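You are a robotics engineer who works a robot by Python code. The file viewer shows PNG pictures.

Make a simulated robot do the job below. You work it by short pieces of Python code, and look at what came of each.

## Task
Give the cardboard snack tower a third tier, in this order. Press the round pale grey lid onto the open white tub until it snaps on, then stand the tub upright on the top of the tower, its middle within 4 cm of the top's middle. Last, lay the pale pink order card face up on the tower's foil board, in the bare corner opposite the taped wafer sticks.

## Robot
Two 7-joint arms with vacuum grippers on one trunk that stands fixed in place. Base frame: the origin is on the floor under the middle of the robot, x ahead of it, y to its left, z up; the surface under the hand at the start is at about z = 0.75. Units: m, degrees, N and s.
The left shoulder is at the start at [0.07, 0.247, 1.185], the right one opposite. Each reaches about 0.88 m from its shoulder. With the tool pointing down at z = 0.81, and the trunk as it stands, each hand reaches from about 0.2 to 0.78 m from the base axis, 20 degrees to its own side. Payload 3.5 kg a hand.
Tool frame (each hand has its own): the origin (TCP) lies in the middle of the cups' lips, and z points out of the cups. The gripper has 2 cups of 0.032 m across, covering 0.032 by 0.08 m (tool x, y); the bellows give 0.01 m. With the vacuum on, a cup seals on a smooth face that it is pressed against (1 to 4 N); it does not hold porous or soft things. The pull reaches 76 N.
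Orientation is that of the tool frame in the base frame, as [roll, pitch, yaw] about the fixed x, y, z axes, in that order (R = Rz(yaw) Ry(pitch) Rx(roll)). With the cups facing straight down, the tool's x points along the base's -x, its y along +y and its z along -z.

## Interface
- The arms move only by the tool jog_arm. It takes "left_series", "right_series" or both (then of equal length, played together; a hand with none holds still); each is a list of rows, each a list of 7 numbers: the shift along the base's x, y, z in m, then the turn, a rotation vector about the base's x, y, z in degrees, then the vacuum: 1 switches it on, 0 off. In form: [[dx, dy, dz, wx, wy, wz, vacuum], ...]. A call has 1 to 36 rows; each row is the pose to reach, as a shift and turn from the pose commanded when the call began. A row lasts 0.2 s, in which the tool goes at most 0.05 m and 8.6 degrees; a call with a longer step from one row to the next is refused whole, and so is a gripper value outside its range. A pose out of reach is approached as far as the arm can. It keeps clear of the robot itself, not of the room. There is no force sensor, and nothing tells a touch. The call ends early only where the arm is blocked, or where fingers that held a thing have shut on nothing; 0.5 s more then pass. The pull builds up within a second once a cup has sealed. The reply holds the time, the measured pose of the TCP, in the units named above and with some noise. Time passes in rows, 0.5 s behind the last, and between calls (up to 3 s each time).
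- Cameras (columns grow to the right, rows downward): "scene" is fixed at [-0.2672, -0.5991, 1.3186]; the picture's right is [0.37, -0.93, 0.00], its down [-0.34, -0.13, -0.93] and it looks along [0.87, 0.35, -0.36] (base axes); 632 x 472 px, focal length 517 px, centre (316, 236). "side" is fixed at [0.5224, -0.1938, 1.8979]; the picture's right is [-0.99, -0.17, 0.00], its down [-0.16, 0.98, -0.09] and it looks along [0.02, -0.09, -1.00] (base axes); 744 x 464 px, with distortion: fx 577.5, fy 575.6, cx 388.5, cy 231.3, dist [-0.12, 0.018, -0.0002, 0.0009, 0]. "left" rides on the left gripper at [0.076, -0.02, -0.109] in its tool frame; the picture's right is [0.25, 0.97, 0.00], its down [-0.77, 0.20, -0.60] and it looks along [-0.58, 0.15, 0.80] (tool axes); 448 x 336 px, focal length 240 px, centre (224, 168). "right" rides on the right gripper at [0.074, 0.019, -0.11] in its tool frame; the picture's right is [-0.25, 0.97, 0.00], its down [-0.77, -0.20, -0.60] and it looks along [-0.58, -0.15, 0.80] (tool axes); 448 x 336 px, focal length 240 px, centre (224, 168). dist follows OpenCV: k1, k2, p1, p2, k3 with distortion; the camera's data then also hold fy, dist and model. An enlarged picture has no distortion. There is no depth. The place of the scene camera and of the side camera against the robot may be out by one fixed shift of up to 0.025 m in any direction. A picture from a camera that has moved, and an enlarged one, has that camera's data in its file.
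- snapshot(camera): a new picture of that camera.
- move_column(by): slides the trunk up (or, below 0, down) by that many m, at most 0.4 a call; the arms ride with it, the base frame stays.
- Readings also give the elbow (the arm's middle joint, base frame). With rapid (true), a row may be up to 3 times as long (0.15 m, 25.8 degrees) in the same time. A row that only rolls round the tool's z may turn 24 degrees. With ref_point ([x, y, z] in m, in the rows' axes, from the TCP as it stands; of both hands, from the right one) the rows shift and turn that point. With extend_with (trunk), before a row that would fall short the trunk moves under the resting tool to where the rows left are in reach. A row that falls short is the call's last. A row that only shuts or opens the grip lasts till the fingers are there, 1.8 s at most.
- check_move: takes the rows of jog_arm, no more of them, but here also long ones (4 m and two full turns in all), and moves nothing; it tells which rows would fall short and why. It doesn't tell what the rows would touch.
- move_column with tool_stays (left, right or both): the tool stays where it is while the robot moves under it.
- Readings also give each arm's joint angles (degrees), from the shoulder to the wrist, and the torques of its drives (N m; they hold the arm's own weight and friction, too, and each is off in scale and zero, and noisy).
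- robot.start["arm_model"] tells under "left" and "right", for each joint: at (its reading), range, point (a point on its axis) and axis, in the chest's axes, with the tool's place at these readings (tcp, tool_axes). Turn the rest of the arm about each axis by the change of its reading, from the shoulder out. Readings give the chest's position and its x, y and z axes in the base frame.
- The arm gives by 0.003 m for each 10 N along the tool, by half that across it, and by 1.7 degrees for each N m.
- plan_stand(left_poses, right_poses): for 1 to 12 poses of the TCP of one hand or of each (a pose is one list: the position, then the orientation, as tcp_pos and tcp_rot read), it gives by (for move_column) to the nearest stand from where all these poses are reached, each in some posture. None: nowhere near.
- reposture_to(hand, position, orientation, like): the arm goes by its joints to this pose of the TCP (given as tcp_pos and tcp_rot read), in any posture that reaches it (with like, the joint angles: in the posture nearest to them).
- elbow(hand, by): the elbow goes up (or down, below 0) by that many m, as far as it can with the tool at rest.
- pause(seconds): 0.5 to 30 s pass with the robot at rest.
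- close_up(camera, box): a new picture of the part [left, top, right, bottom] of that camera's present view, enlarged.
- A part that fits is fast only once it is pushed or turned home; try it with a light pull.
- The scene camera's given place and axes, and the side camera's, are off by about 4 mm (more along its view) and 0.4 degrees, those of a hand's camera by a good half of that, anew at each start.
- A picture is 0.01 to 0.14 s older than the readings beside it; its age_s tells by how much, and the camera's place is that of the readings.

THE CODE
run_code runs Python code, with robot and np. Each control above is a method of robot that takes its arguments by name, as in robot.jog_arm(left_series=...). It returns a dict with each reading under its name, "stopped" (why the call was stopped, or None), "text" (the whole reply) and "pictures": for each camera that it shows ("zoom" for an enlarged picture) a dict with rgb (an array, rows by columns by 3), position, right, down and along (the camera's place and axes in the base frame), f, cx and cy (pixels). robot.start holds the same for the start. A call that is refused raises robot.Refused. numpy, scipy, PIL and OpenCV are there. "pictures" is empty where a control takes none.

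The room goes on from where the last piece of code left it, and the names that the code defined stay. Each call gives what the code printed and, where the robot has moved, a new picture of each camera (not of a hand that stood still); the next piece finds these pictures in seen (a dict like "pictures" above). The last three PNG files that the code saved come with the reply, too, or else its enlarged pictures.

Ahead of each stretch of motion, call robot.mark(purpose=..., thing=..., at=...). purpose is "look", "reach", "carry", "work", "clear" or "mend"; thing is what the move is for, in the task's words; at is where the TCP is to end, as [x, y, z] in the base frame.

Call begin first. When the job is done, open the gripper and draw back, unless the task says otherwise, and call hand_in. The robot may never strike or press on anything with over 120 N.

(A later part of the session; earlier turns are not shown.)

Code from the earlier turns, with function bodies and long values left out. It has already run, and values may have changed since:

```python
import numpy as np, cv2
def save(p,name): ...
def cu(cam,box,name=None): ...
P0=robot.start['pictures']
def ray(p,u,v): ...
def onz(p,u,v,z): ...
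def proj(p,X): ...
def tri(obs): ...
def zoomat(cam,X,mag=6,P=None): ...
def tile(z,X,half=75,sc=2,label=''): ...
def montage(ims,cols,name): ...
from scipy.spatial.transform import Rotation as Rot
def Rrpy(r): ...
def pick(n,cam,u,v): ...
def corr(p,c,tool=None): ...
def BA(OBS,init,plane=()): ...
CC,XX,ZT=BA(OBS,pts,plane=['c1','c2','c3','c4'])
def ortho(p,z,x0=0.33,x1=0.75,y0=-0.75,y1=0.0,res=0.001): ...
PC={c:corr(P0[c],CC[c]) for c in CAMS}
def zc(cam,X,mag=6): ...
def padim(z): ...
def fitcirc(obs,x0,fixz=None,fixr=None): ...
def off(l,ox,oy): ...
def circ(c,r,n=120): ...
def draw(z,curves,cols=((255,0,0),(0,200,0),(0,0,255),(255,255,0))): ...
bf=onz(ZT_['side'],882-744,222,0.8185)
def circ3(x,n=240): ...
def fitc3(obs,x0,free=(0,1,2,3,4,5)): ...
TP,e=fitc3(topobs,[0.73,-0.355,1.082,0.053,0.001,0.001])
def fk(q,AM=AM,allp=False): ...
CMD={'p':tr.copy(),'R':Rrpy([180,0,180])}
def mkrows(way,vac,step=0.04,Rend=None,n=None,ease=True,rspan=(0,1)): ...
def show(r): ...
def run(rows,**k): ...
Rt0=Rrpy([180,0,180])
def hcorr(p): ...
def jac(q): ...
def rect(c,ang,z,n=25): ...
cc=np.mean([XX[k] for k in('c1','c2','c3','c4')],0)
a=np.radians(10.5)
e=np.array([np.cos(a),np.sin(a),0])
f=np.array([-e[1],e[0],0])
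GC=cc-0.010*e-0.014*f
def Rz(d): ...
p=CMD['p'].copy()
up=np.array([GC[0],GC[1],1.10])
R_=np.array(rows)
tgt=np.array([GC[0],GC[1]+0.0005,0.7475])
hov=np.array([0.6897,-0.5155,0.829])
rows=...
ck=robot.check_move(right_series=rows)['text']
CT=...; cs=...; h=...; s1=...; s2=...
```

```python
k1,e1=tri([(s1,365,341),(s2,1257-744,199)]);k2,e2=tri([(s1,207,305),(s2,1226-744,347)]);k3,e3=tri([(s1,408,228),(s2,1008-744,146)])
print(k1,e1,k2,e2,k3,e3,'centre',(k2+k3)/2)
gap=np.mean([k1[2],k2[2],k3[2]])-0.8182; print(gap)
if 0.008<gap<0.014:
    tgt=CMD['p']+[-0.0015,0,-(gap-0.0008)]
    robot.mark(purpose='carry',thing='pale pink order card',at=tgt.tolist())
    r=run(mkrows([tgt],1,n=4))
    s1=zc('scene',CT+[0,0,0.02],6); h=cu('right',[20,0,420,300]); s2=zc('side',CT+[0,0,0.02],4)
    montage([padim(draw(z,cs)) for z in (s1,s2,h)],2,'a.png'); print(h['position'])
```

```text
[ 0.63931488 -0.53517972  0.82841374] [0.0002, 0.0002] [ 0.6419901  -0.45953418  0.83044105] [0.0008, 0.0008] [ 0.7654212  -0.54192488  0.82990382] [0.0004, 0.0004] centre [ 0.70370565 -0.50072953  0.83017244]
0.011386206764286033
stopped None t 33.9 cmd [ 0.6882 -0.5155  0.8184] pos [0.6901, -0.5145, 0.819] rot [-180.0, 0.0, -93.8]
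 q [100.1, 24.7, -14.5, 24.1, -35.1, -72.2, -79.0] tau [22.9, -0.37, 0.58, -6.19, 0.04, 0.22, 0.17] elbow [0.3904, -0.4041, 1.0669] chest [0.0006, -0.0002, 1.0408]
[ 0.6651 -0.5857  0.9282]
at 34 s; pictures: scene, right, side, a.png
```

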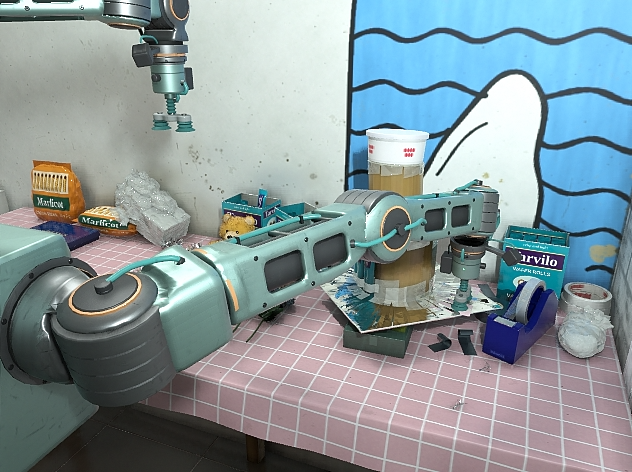

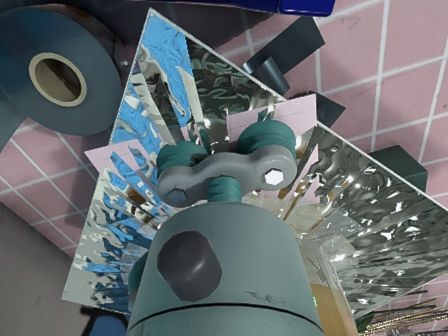

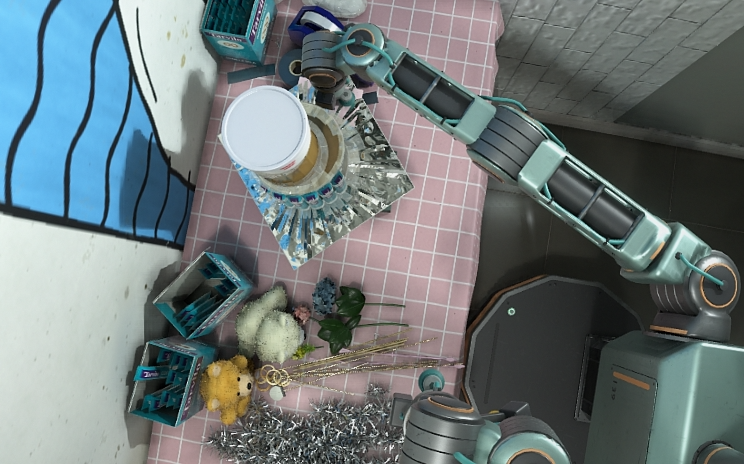

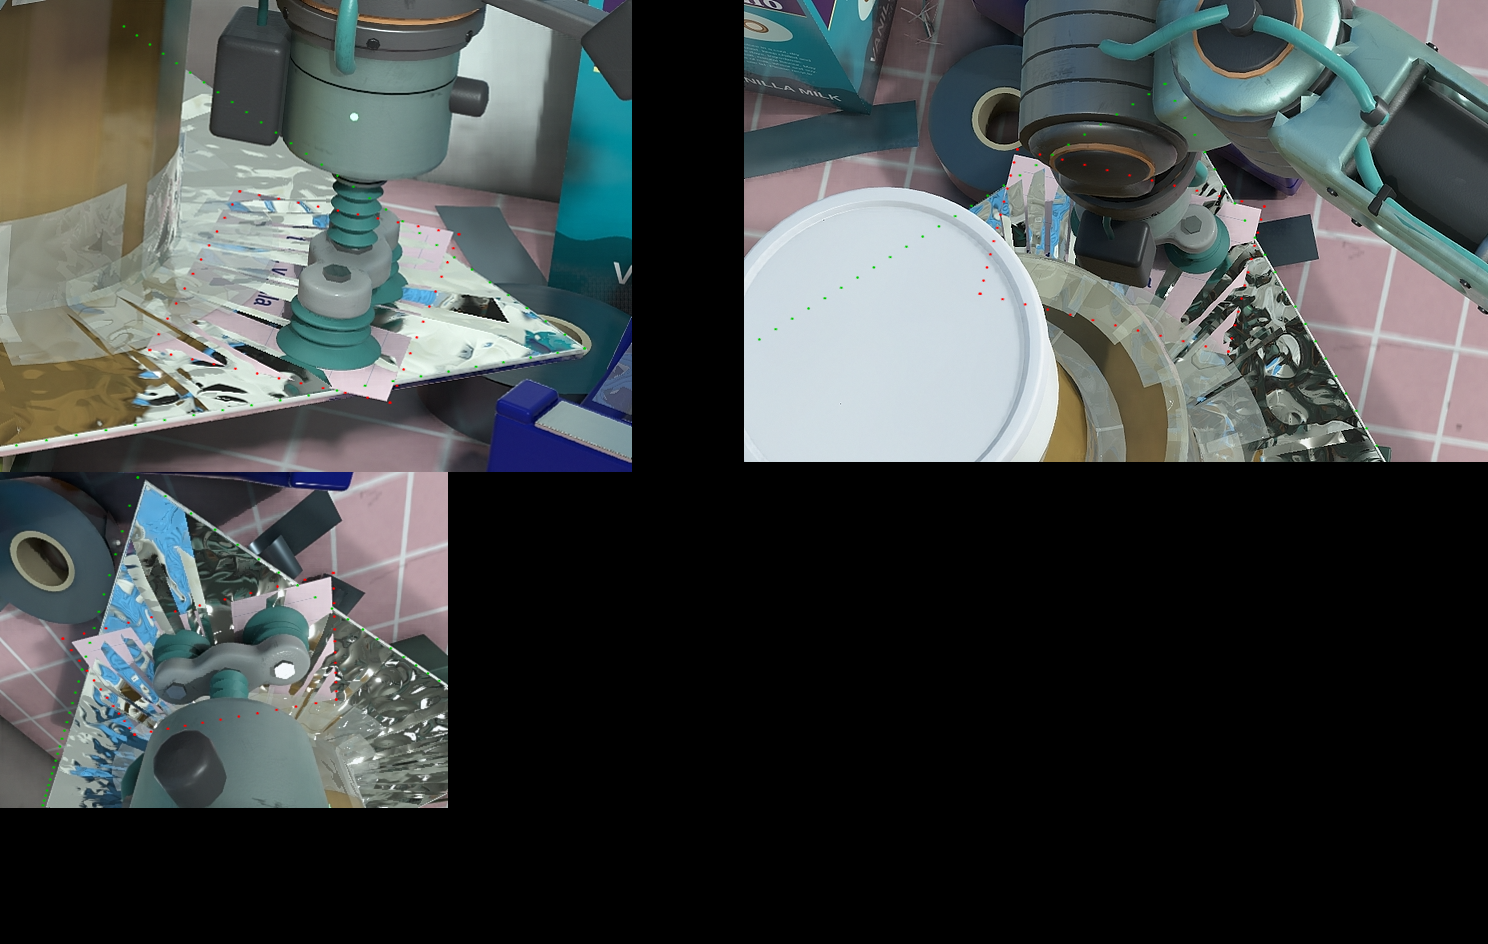

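```python
p=CMD['p'].copy(); end=np.array([0.52,-0.585,0.93])
rows=mkrows([p+[-0.001,-0.001,0.02],p+[-0.05,-0.025,0.07],end],0,n=10)
ck=robot.check_move(right_series=rows)['text'];print(ck)
robot.mark(purpose='clear',thing='pale pink order card',at=end.tolist())
r=run([[0,0,0,0,0,0,0]])
r=run(rows)
s1=zc('scene',CT+[0,0,0.02],6); h=cu('right',[0,100,200,336]); s2=zc('side',CT+[0,0,0.02],4); s3=zc('scene',[0.72,-0.355,1.115],6)
montage([padim(draw(z,cs)) for z in (s1,s2,h,s3)],2,'a.png')
```

```text
every row is in reach
stopped None t 34.4 cmd [ 0.6882 -0.5155  0.8184] pos [0.6903, -0.5147, 0.8187] rot [-180.0, 0.0, -93.8]
 q [100.0, 24.7, -14.5, 24.0, -35.1, -72.2, -79.1] tau [29.49, -0.61, 0.55, -9.21, 0.05, 0.07, 0.21] elbow [0.3904, -0.4041, 1.0669] chest [0.0008, -0.0003, 1.0408]
stopped None t 36.7 cmd [ 0.52  -0.585  0.93 ] pos [0.5219, -0.5832, 0.9306] rot [-179.9, 0.1, -93.8]
 q [128.0, 14.7, -58.6, 72.2, -60.4, -47.1, -85.3] tau [23.45, -5.27, -2.18, -6.75, -0.01, 0.03, 0.21] elbow [0.3442, -0.3618, 1.2358] chest [0.0007, -0.0004, 1.0408]
at 37 s; pictures: scene, right, side, a.png
```

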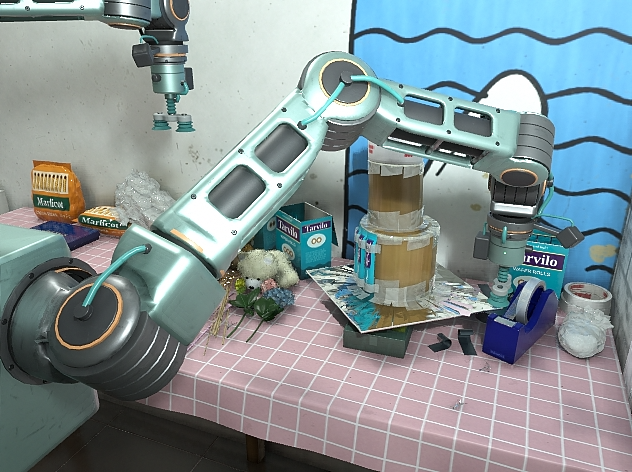

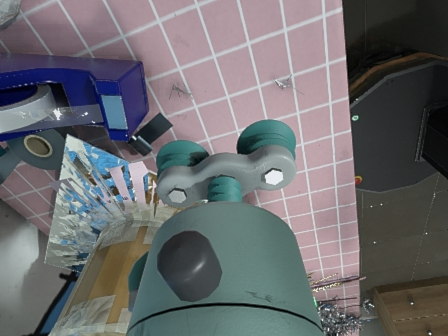

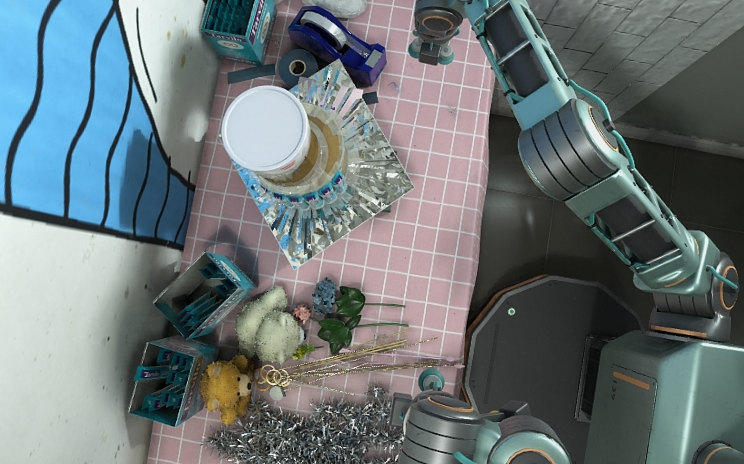

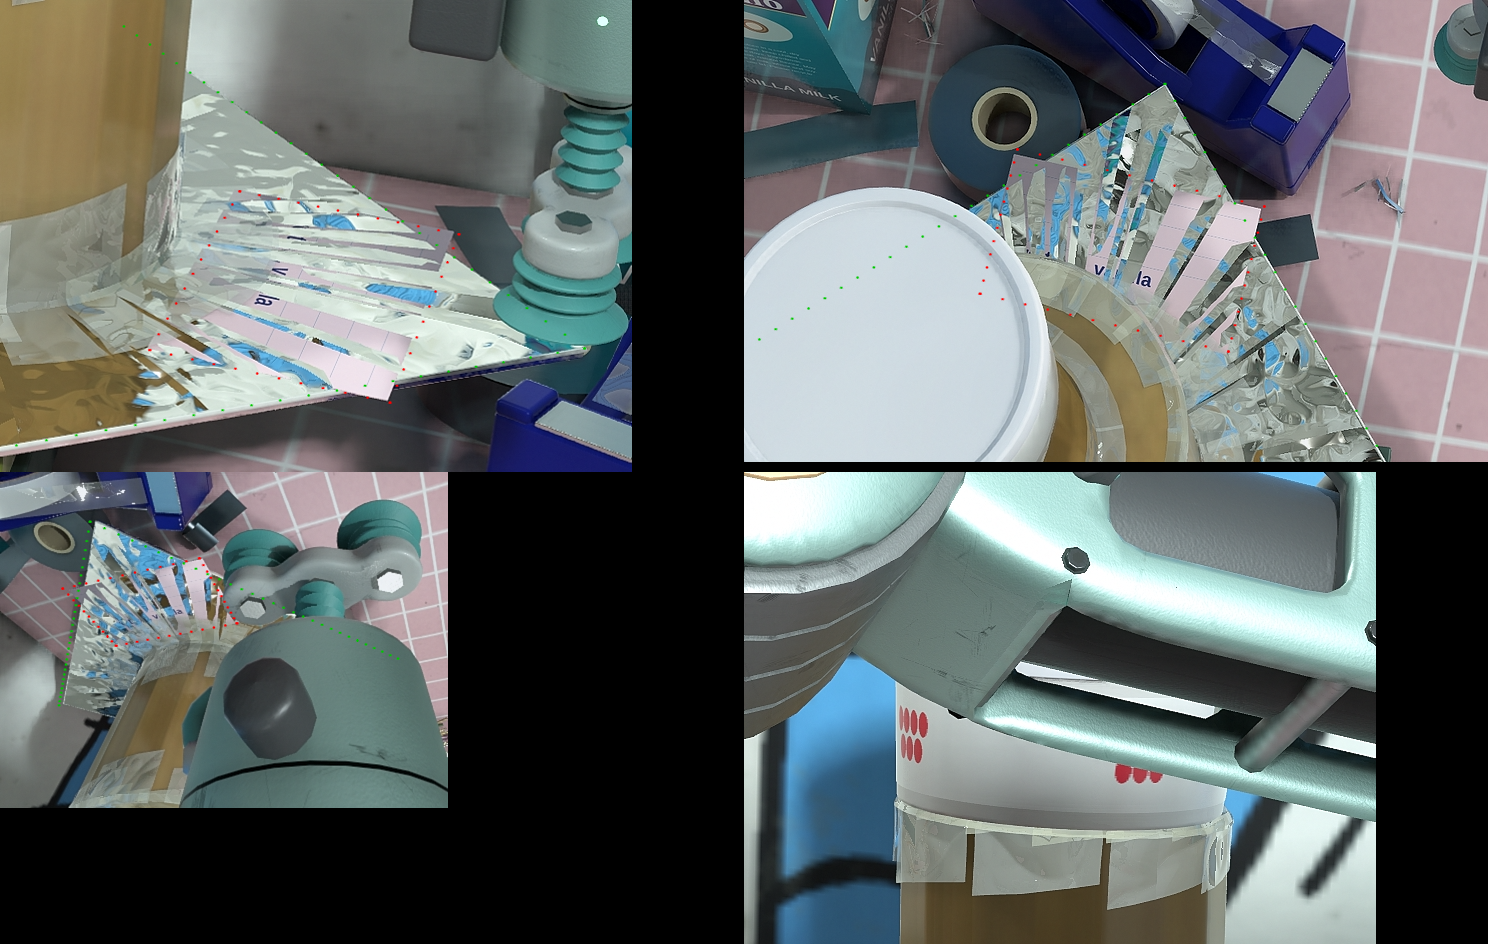

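```python
print('card corners',tri([(s1,387,401),(s2,1261-744,207)]),tri([(s1,453,232),(s2,1014-744,154)]),'board',XX['br'][2])
st=zc('side',[0.72,-0.355,1.12],4)
print('lid',fitcirc([(st,[(176,220),(346,52),(511,215),(345,387)])],[0.73,-0.355,1.139,0.06],fixz=1.139),'top',TP[:3])
now=robot.snapshot(camera='side')['pictures']['side']['rgb']
df=cv2.absdiff(now,P0['side']['rgb'])
montage([padim(draw(st,[circ3([0.731,-0.3548,1.1395,0.06,-0.007,0.07],80)])),padim(np.clip(df.astype(int)*2,0,255).astype(np.uint8))],2,'a.png')
```

```text
card corners (array([ 0.63769598, -0.53482692,  0.81812049]), [0.0004, 0.0004]) (array([ 0.76427485, -0.54214222,  0.81811137]), [0.0002, 0.0002]) board 0.8180297939417053
lid (array([ 0.7286, -0.3544,  1.139 ,  0.0588]), 0.00061) top [ 0.73025241 -0.35529788  1.08203226]
at 37 s; pictures: a.png
```

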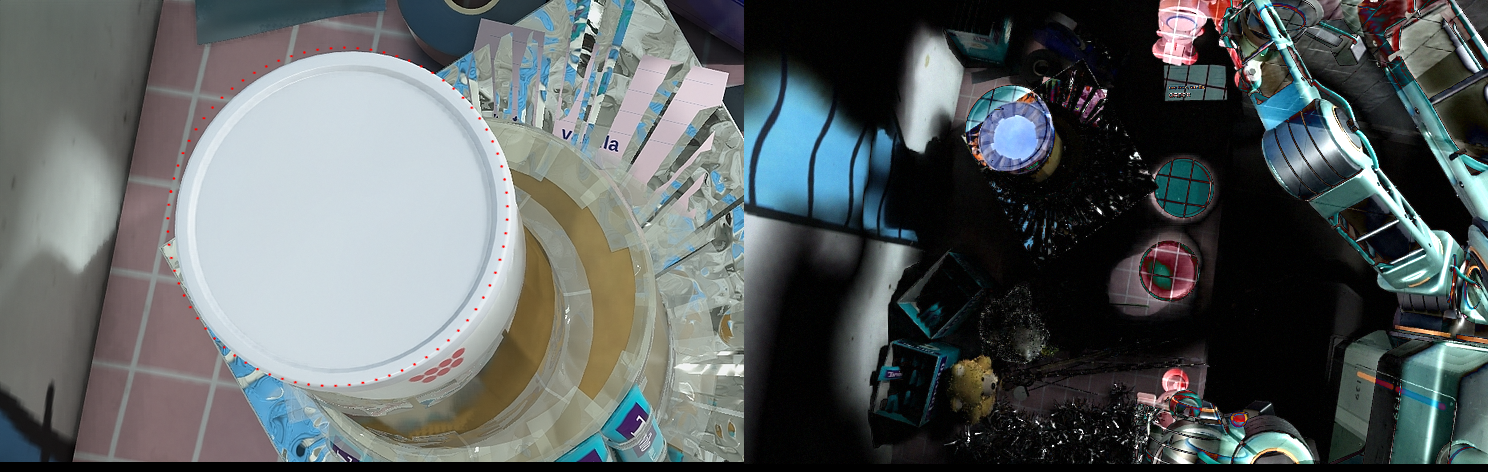

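Request:
hand_in()

```text
Handed in.
```

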